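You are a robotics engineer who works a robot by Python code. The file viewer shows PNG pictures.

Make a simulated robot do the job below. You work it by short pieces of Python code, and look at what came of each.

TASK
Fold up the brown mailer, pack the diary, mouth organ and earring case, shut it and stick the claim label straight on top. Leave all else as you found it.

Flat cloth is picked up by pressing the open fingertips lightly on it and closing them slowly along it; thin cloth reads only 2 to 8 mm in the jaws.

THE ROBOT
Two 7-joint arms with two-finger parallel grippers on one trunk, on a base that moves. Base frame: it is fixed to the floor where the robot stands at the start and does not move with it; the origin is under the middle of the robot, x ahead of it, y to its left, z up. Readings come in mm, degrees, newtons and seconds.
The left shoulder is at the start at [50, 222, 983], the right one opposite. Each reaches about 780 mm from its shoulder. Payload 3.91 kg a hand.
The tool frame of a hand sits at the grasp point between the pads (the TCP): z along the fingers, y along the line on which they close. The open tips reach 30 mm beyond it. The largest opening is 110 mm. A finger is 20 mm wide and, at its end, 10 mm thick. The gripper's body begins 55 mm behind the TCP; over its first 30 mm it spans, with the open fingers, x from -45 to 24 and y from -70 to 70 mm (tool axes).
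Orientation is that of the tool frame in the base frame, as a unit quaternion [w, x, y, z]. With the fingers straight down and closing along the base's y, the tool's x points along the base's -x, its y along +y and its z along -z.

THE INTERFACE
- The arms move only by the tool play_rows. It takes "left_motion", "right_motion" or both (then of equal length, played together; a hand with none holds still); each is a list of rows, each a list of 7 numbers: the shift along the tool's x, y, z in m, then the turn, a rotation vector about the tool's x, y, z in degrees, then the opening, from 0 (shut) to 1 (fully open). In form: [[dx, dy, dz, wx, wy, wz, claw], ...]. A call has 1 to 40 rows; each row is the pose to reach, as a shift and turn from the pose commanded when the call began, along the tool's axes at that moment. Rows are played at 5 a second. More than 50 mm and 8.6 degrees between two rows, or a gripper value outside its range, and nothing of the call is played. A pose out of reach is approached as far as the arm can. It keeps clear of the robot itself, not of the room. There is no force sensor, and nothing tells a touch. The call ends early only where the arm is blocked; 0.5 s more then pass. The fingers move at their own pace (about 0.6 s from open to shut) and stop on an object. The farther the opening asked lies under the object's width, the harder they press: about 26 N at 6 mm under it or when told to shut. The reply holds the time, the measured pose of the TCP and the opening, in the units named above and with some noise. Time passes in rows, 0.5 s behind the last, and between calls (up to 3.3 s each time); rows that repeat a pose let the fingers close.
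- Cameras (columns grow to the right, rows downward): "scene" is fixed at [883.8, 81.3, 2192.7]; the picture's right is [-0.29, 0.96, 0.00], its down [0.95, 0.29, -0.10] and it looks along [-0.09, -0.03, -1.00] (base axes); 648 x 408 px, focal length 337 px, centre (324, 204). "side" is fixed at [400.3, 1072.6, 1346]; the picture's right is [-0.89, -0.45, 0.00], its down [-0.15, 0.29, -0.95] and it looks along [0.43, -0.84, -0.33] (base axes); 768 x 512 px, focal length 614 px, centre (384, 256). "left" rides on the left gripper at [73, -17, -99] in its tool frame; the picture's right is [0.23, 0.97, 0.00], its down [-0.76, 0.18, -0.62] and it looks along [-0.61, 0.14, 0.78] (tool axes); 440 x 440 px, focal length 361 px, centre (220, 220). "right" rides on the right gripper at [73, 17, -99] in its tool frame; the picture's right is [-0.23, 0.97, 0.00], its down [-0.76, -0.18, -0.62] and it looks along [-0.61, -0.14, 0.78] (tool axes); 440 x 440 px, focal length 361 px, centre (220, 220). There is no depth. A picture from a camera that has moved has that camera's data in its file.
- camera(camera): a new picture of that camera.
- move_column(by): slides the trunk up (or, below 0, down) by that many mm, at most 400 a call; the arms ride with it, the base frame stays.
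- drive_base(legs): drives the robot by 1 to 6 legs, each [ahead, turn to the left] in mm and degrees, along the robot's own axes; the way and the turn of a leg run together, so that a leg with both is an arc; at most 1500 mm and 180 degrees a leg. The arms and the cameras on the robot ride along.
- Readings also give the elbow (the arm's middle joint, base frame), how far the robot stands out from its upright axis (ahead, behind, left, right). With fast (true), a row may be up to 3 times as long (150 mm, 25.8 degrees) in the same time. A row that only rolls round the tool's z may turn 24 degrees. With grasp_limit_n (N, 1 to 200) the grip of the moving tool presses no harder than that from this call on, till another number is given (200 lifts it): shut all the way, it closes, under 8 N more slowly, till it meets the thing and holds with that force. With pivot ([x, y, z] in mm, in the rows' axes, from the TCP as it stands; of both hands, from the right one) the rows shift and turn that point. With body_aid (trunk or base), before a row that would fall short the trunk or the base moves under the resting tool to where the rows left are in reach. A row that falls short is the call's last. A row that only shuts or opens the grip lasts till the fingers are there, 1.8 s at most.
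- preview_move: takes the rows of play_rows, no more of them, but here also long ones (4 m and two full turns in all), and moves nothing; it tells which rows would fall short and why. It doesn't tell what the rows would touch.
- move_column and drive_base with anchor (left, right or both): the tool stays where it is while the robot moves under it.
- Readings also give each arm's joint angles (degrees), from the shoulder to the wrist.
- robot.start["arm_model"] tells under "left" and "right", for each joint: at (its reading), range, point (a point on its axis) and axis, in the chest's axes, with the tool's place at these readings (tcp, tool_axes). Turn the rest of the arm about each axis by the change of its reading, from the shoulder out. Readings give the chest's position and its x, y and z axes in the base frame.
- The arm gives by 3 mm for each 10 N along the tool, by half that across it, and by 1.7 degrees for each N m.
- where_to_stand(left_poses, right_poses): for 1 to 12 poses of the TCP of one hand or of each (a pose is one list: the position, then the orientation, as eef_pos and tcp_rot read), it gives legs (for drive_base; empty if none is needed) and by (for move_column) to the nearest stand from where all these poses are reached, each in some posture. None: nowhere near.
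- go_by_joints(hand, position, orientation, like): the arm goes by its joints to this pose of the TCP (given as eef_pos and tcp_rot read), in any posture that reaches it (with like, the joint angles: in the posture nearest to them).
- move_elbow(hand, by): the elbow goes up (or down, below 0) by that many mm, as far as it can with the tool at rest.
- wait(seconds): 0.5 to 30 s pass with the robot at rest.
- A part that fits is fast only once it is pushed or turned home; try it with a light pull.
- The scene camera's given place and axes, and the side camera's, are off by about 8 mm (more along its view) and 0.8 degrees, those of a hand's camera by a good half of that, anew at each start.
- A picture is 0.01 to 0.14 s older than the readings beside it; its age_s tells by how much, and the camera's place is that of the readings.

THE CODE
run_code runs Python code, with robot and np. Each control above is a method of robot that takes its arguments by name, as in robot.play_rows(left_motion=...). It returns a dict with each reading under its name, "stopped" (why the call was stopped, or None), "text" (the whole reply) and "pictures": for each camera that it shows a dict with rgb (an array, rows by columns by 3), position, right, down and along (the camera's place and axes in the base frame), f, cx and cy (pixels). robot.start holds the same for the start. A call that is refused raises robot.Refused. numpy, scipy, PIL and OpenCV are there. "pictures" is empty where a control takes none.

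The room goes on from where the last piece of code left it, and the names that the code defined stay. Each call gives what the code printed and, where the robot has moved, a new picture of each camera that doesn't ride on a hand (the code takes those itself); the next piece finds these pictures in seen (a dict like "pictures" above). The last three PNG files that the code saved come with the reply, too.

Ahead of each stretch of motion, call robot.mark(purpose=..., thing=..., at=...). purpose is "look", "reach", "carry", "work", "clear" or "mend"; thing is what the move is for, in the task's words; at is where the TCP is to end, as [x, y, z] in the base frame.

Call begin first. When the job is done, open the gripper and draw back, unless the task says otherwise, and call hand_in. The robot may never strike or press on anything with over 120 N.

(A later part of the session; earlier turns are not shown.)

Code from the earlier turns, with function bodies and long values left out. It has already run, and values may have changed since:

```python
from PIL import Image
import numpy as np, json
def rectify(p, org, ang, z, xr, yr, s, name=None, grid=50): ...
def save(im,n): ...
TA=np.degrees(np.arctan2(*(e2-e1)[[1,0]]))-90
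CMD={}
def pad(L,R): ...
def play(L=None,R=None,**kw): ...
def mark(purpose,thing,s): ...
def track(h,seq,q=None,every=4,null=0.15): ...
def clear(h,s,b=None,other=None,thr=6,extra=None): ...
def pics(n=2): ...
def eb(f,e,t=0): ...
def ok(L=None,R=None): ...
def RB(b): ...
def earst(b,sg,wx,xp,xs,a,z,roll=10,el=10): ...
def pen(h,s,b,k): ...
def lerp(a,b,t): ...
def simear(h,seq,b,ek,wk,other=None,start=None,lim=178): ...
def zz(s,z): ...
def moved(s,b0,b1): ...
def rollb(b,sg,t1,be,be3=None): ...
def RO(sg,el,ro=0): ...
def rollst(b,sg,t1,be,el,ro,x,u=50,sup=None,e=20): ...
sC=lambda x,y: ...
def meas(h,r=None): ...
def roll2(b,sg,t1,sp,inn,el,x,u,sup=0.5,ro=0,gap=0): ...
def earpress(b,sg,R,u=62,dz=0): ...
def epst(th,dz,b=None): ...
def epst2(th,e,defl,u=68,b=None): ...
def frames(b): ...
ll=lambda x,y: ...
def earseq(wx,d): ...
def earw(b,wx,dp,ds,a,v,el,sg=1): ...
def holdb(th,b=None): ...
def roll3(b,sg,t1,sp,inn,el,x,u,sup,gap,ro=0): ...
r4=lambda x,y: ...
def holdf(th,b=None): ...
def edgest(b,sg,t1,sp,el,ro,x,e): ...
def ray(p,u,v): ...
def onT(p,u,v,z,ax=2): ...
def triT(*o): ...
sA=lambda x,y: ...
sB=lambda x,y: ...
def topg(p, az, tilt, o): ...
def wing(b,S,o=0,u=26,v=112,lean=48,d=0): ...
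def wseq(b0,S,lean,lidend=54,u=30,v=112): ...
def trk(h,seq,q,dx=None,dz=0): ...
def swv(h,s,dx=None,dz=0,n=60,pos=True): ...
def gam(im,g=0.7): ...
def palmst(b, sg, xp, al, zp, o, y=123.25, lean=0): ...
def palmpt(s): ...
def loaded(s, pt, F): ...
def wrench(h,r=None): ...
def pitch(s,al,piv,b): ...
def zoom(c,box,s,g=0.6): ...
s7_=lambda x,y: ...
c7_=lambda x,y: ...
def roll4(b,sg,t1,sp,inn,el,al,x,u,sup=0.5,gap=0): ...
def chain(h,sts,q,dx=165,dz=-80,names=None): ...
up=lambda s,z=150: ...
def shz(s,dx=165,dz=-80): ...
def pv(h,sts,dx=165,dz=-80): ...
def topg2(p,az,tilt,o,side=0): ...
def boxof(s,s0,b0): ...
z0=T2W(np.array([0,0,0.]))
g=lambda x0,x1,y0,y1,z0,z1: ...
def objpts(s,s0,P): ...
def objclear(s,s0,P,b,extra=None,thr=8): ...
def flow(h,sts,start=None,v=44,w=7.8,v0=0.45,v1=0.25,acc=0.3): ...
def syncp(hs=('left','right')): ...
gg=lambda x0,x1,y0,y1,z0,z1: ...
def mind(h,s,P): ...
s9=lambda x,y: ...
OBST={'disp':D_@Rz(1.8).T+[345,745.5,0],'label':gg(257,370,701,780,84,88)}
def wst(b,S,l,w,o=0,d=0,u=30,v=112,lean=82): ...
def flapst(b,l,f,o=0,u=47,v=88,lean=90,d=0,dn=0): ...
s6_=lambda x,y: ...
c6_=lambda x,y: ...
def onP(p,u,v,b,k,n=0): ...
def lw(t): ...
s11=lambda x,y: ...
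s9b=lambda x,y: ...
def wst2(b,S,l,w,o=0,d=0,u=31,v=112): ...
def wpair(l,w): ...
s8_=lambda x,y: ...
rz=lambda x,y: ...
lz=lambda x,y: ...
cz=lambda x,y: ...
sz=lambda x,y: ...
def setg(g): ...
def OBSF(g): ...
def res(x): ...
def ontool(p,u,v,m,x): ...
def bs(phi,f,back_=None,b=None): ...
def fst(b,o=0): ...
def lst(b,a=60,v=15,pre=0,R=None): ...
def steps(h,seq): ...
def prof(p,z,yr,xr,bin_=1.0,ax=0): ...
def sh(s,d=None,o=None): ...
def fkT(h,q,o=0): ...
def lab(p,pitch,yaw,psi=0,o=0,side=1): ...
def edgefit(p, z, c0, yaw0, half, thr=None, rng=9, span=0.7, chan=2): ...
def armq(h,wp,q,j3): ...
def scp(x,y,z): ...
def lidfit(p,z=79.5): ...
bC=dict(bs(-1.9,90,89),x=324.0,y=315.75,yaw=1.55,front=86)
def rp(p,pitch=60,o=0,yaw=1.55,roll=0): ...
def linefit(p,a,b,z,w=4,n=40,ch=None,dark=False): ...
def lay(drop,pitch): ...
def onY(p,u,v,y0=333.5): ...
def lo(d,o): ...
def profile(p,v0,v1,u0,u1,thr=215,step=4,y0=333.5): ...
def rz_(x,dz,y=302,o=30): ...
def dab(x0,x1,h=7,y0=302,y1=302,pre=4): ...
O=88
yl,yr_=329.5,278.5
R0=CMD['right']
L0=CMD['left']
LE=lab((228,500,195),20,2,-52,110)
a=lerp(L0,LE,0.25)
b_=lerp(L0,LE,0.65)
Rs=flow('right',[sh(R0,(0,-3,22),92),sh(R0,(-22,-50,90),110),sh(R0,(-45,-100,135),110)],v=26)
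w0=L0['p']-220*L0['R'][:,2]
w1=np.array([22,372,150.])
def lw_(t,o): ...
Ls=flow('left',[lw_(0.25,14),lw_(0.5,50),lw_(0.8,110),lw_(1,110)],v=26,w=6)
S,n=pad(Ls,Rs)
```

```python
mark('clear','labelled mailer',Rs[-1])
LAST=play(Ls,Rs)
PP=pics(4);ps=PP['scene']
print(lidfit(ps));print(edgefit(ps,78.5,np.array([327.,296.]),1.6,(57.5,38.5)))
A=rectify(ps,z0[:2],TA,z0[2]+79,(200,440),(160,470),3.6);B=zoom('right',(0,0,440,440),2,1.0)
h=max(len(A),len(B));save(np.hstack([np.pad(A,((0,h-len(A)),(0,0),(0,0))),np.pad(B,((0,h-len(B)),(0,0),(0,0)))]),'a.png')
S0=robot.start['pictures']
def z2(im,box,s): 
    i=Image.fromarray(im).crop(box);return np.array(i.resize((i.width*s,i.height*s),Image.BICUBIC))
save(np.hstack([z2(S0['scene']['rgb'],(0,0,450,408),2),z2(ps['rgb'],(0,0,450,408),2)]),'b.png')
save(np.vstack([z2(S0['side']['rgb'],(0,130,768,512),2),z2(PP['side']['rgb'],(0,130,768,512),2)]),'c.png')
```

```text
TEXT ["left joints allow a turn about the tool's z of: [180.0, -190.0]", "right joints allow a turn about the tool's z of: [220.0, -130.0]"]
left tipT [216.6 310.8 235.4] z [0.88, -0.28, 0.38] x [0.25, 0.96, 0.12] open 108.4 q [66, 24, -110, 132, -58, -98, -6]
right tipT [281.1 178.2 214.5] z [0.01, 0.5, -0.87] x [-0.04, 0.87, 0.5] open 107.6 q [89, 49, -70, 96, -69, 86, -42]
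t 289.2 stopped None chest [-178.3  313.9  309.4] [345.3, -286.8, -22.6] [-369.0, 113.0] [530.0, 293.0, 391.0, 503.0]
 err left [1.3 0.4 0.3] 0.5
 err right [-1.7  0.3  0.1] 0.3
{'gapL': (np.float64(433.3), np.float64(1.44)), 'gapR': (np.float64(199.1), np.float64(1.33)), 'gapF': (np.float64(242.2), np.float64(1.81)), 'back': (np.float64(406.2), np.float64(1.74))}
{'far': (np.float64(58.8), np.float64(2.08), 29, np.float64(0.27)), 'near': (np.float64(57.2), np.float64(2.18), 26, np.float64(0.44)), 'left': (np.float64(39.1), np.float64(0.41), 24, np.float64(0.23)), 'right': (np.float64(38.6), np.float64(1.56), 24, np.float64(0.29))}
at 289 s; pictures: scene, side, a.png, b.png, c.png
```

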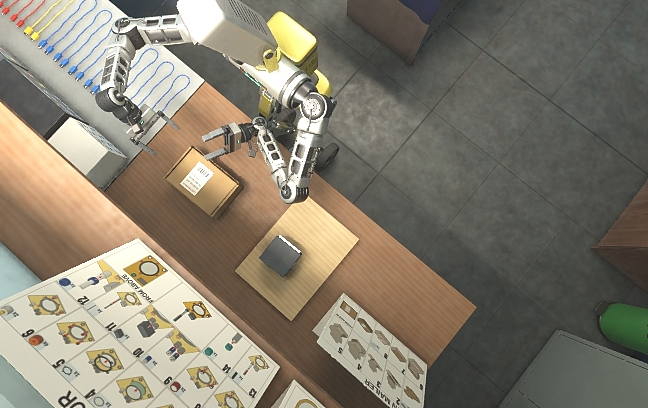

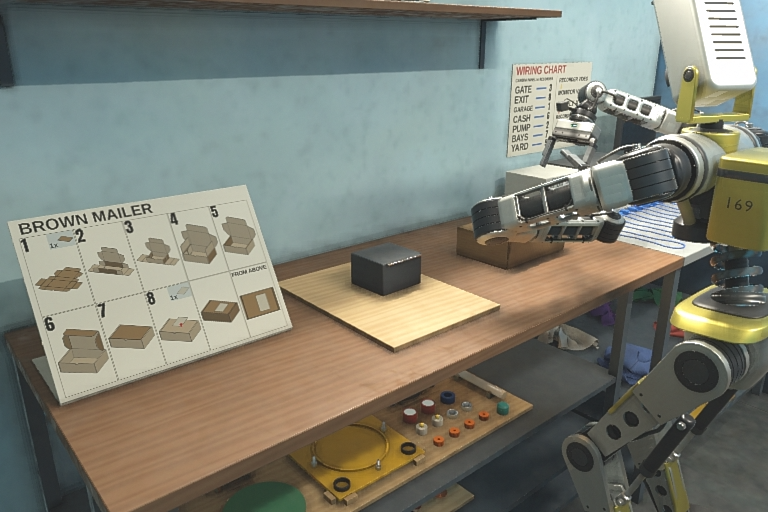

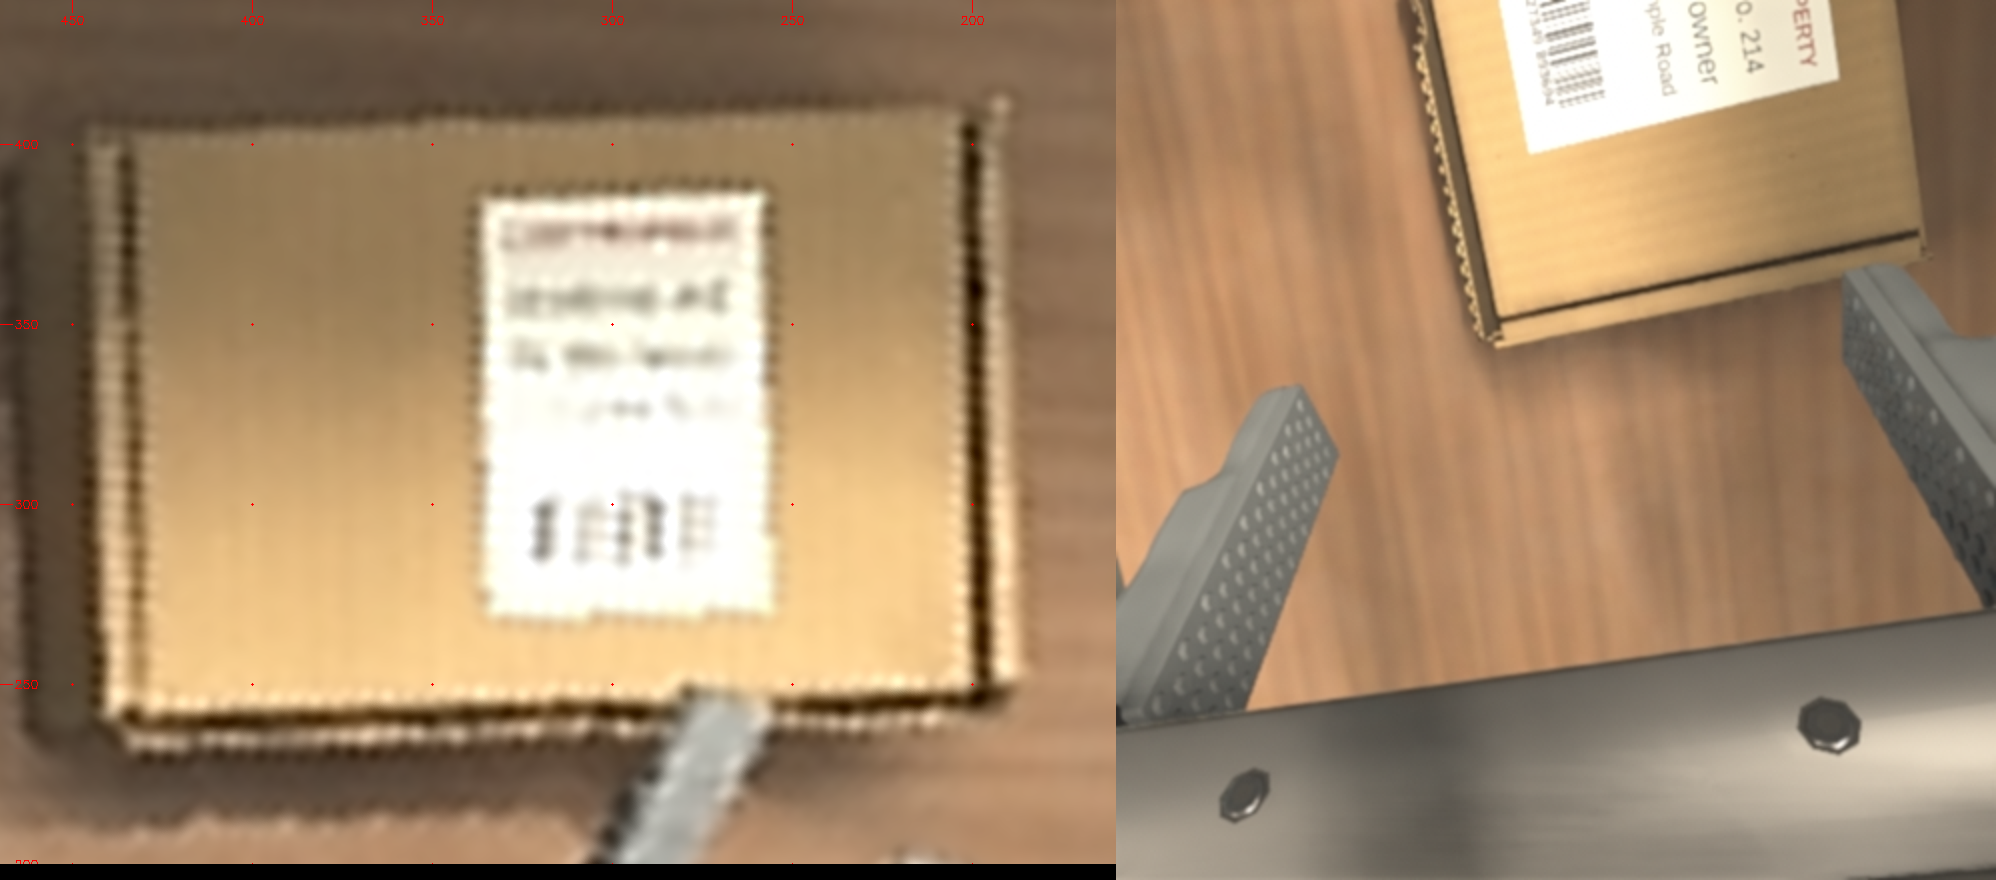

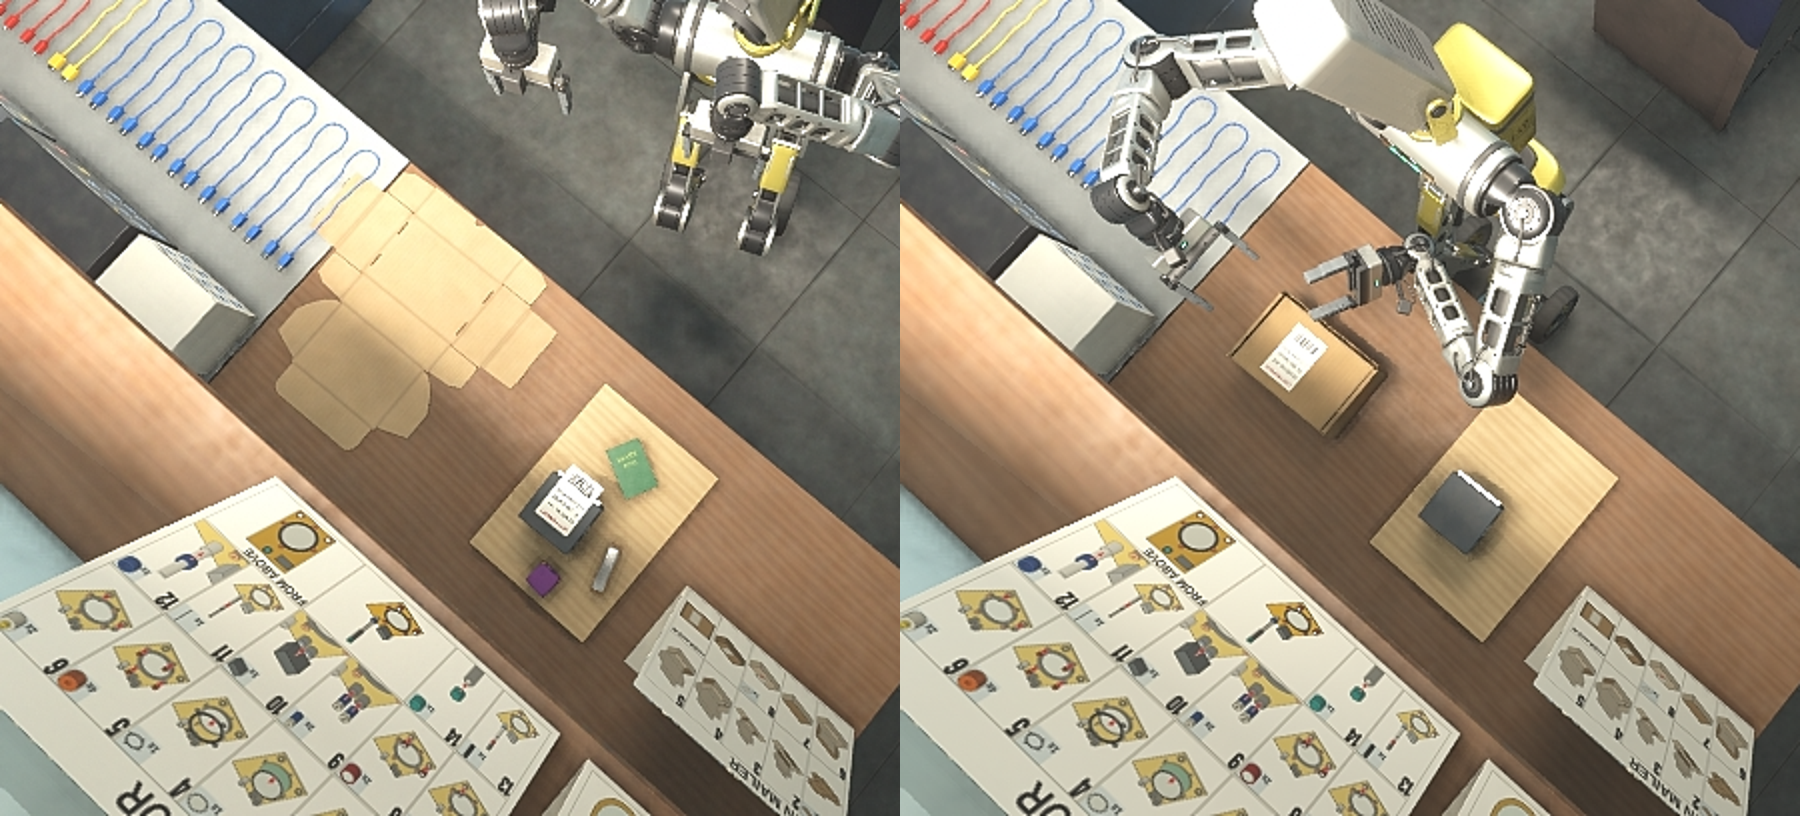

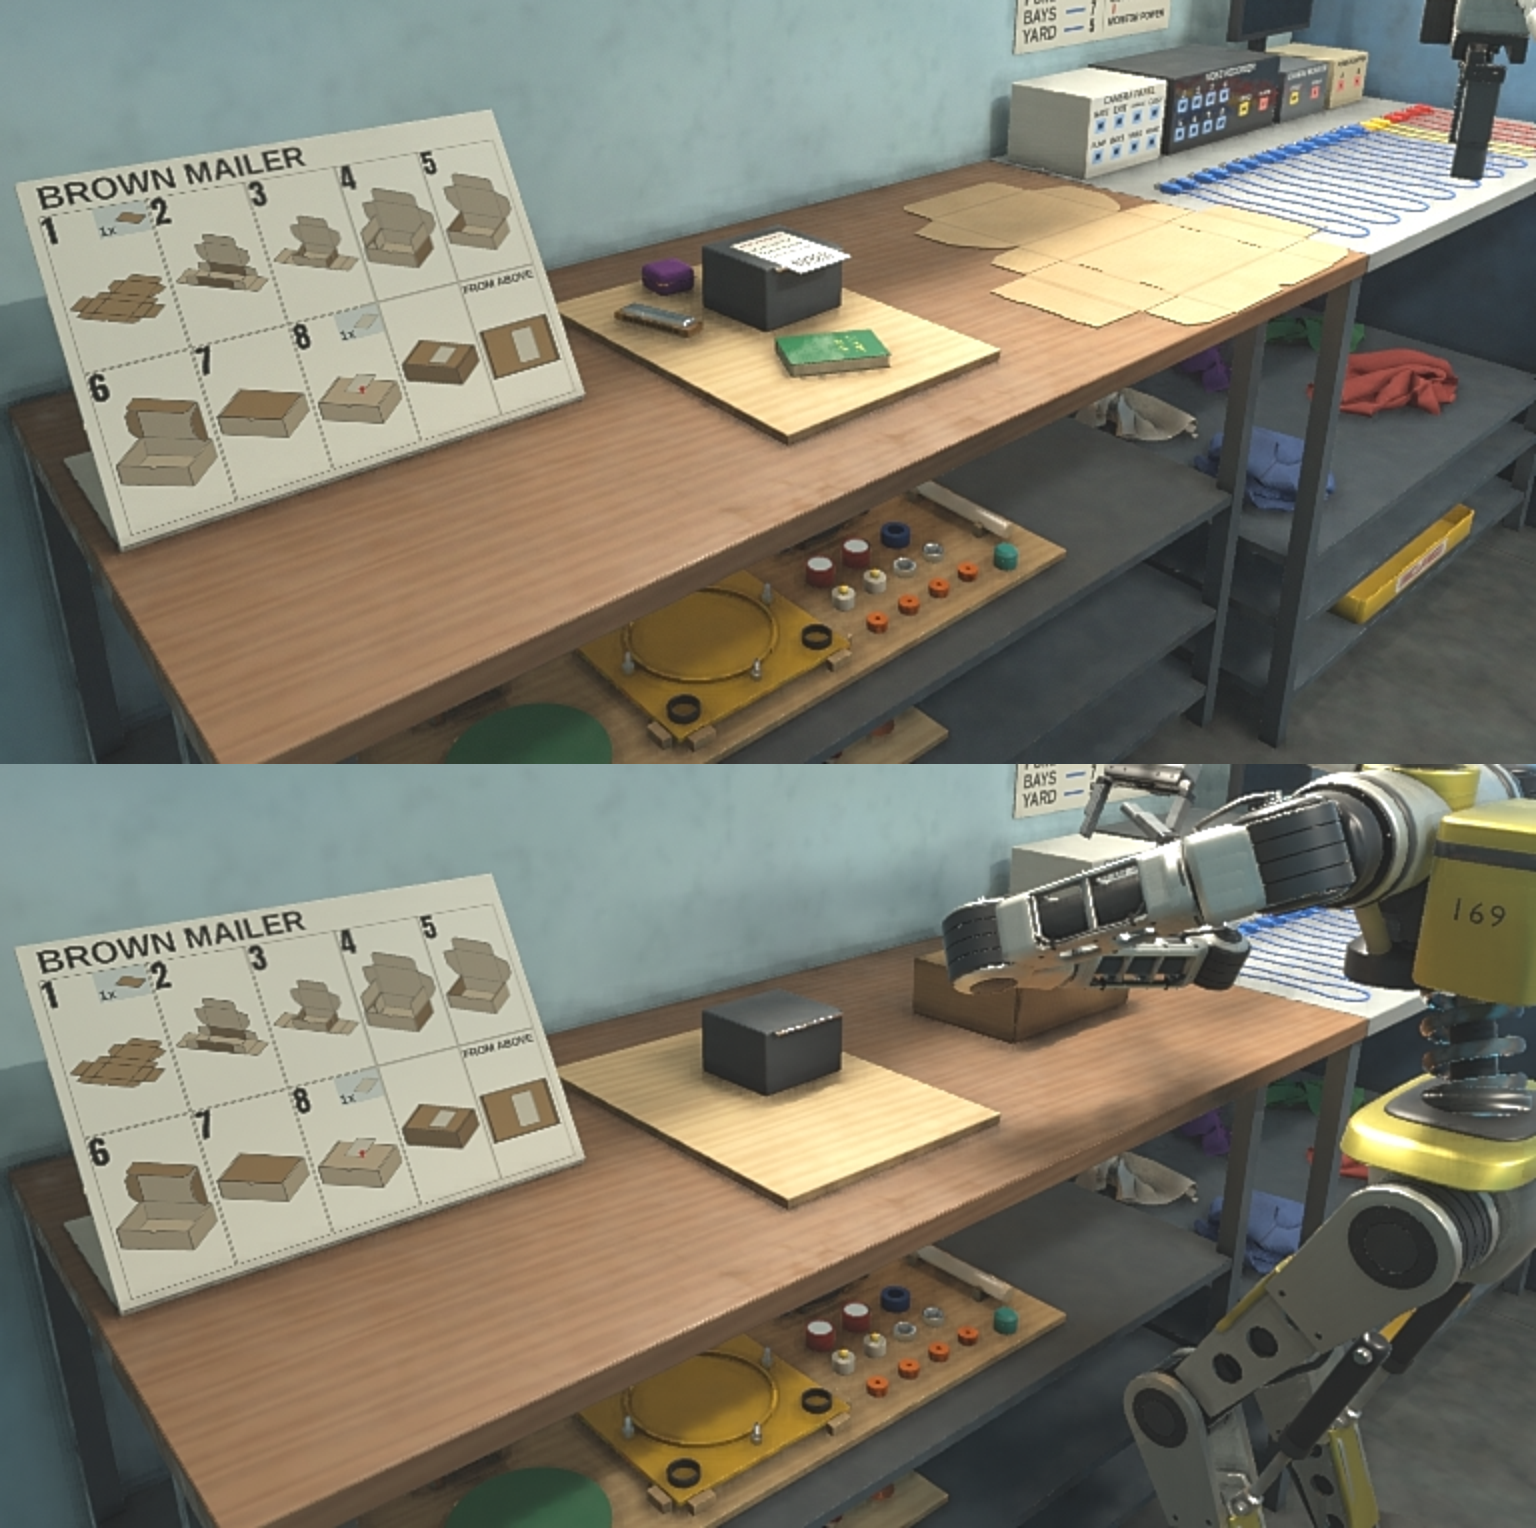

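```python
pr=PP['right'];x0=1116
f=lambda u,v:((u-x0)/2,v/2)
print('label right edge',linefit(pr,f(1540,151),f(1830,82),78.3))
print('label far edge',linefit(pr,f(1828,8),f(1838,72),80.1),'near',linefit(pr,f(1503,8),f(1528,145),76.3))
print('lid back',linefit(pr,f(1883,8),f(1917,220),80.7,ch=(0.2,0.8,0)),'lid front',linefit(pr,f(1434,8),f(1498,305),75.5))
print('right gap',linefit(pr,f(1520,316),f(1900,236),79,dark=True))
```

```text
label right edge (array([329. , 253.6,  78.3]), np.float64(2.14), np.float64(0.07))
label far edge (array([383.8, 268.5,  80.1]), np.float64(1.71), np.float64(0.04)) near (array([269.8, 280.2,  76.3]), np.float64(1.54), np.float64(0.08))
lid back (array([405. , 239.1,  80.7]), np.float64(4.59), np.float64(0.68)) lid front (array([246.2, 255.6,  75.5]), np.float64(1.53), np.float64(0.08))
right gap (array([329.6, 195.5,  79. ]), np.float64(1.68), np.float64(0.05))
at 289 s; pictures: none, as the robot has not moved
```

Request:
hand_in()

```text
Handed in.
```

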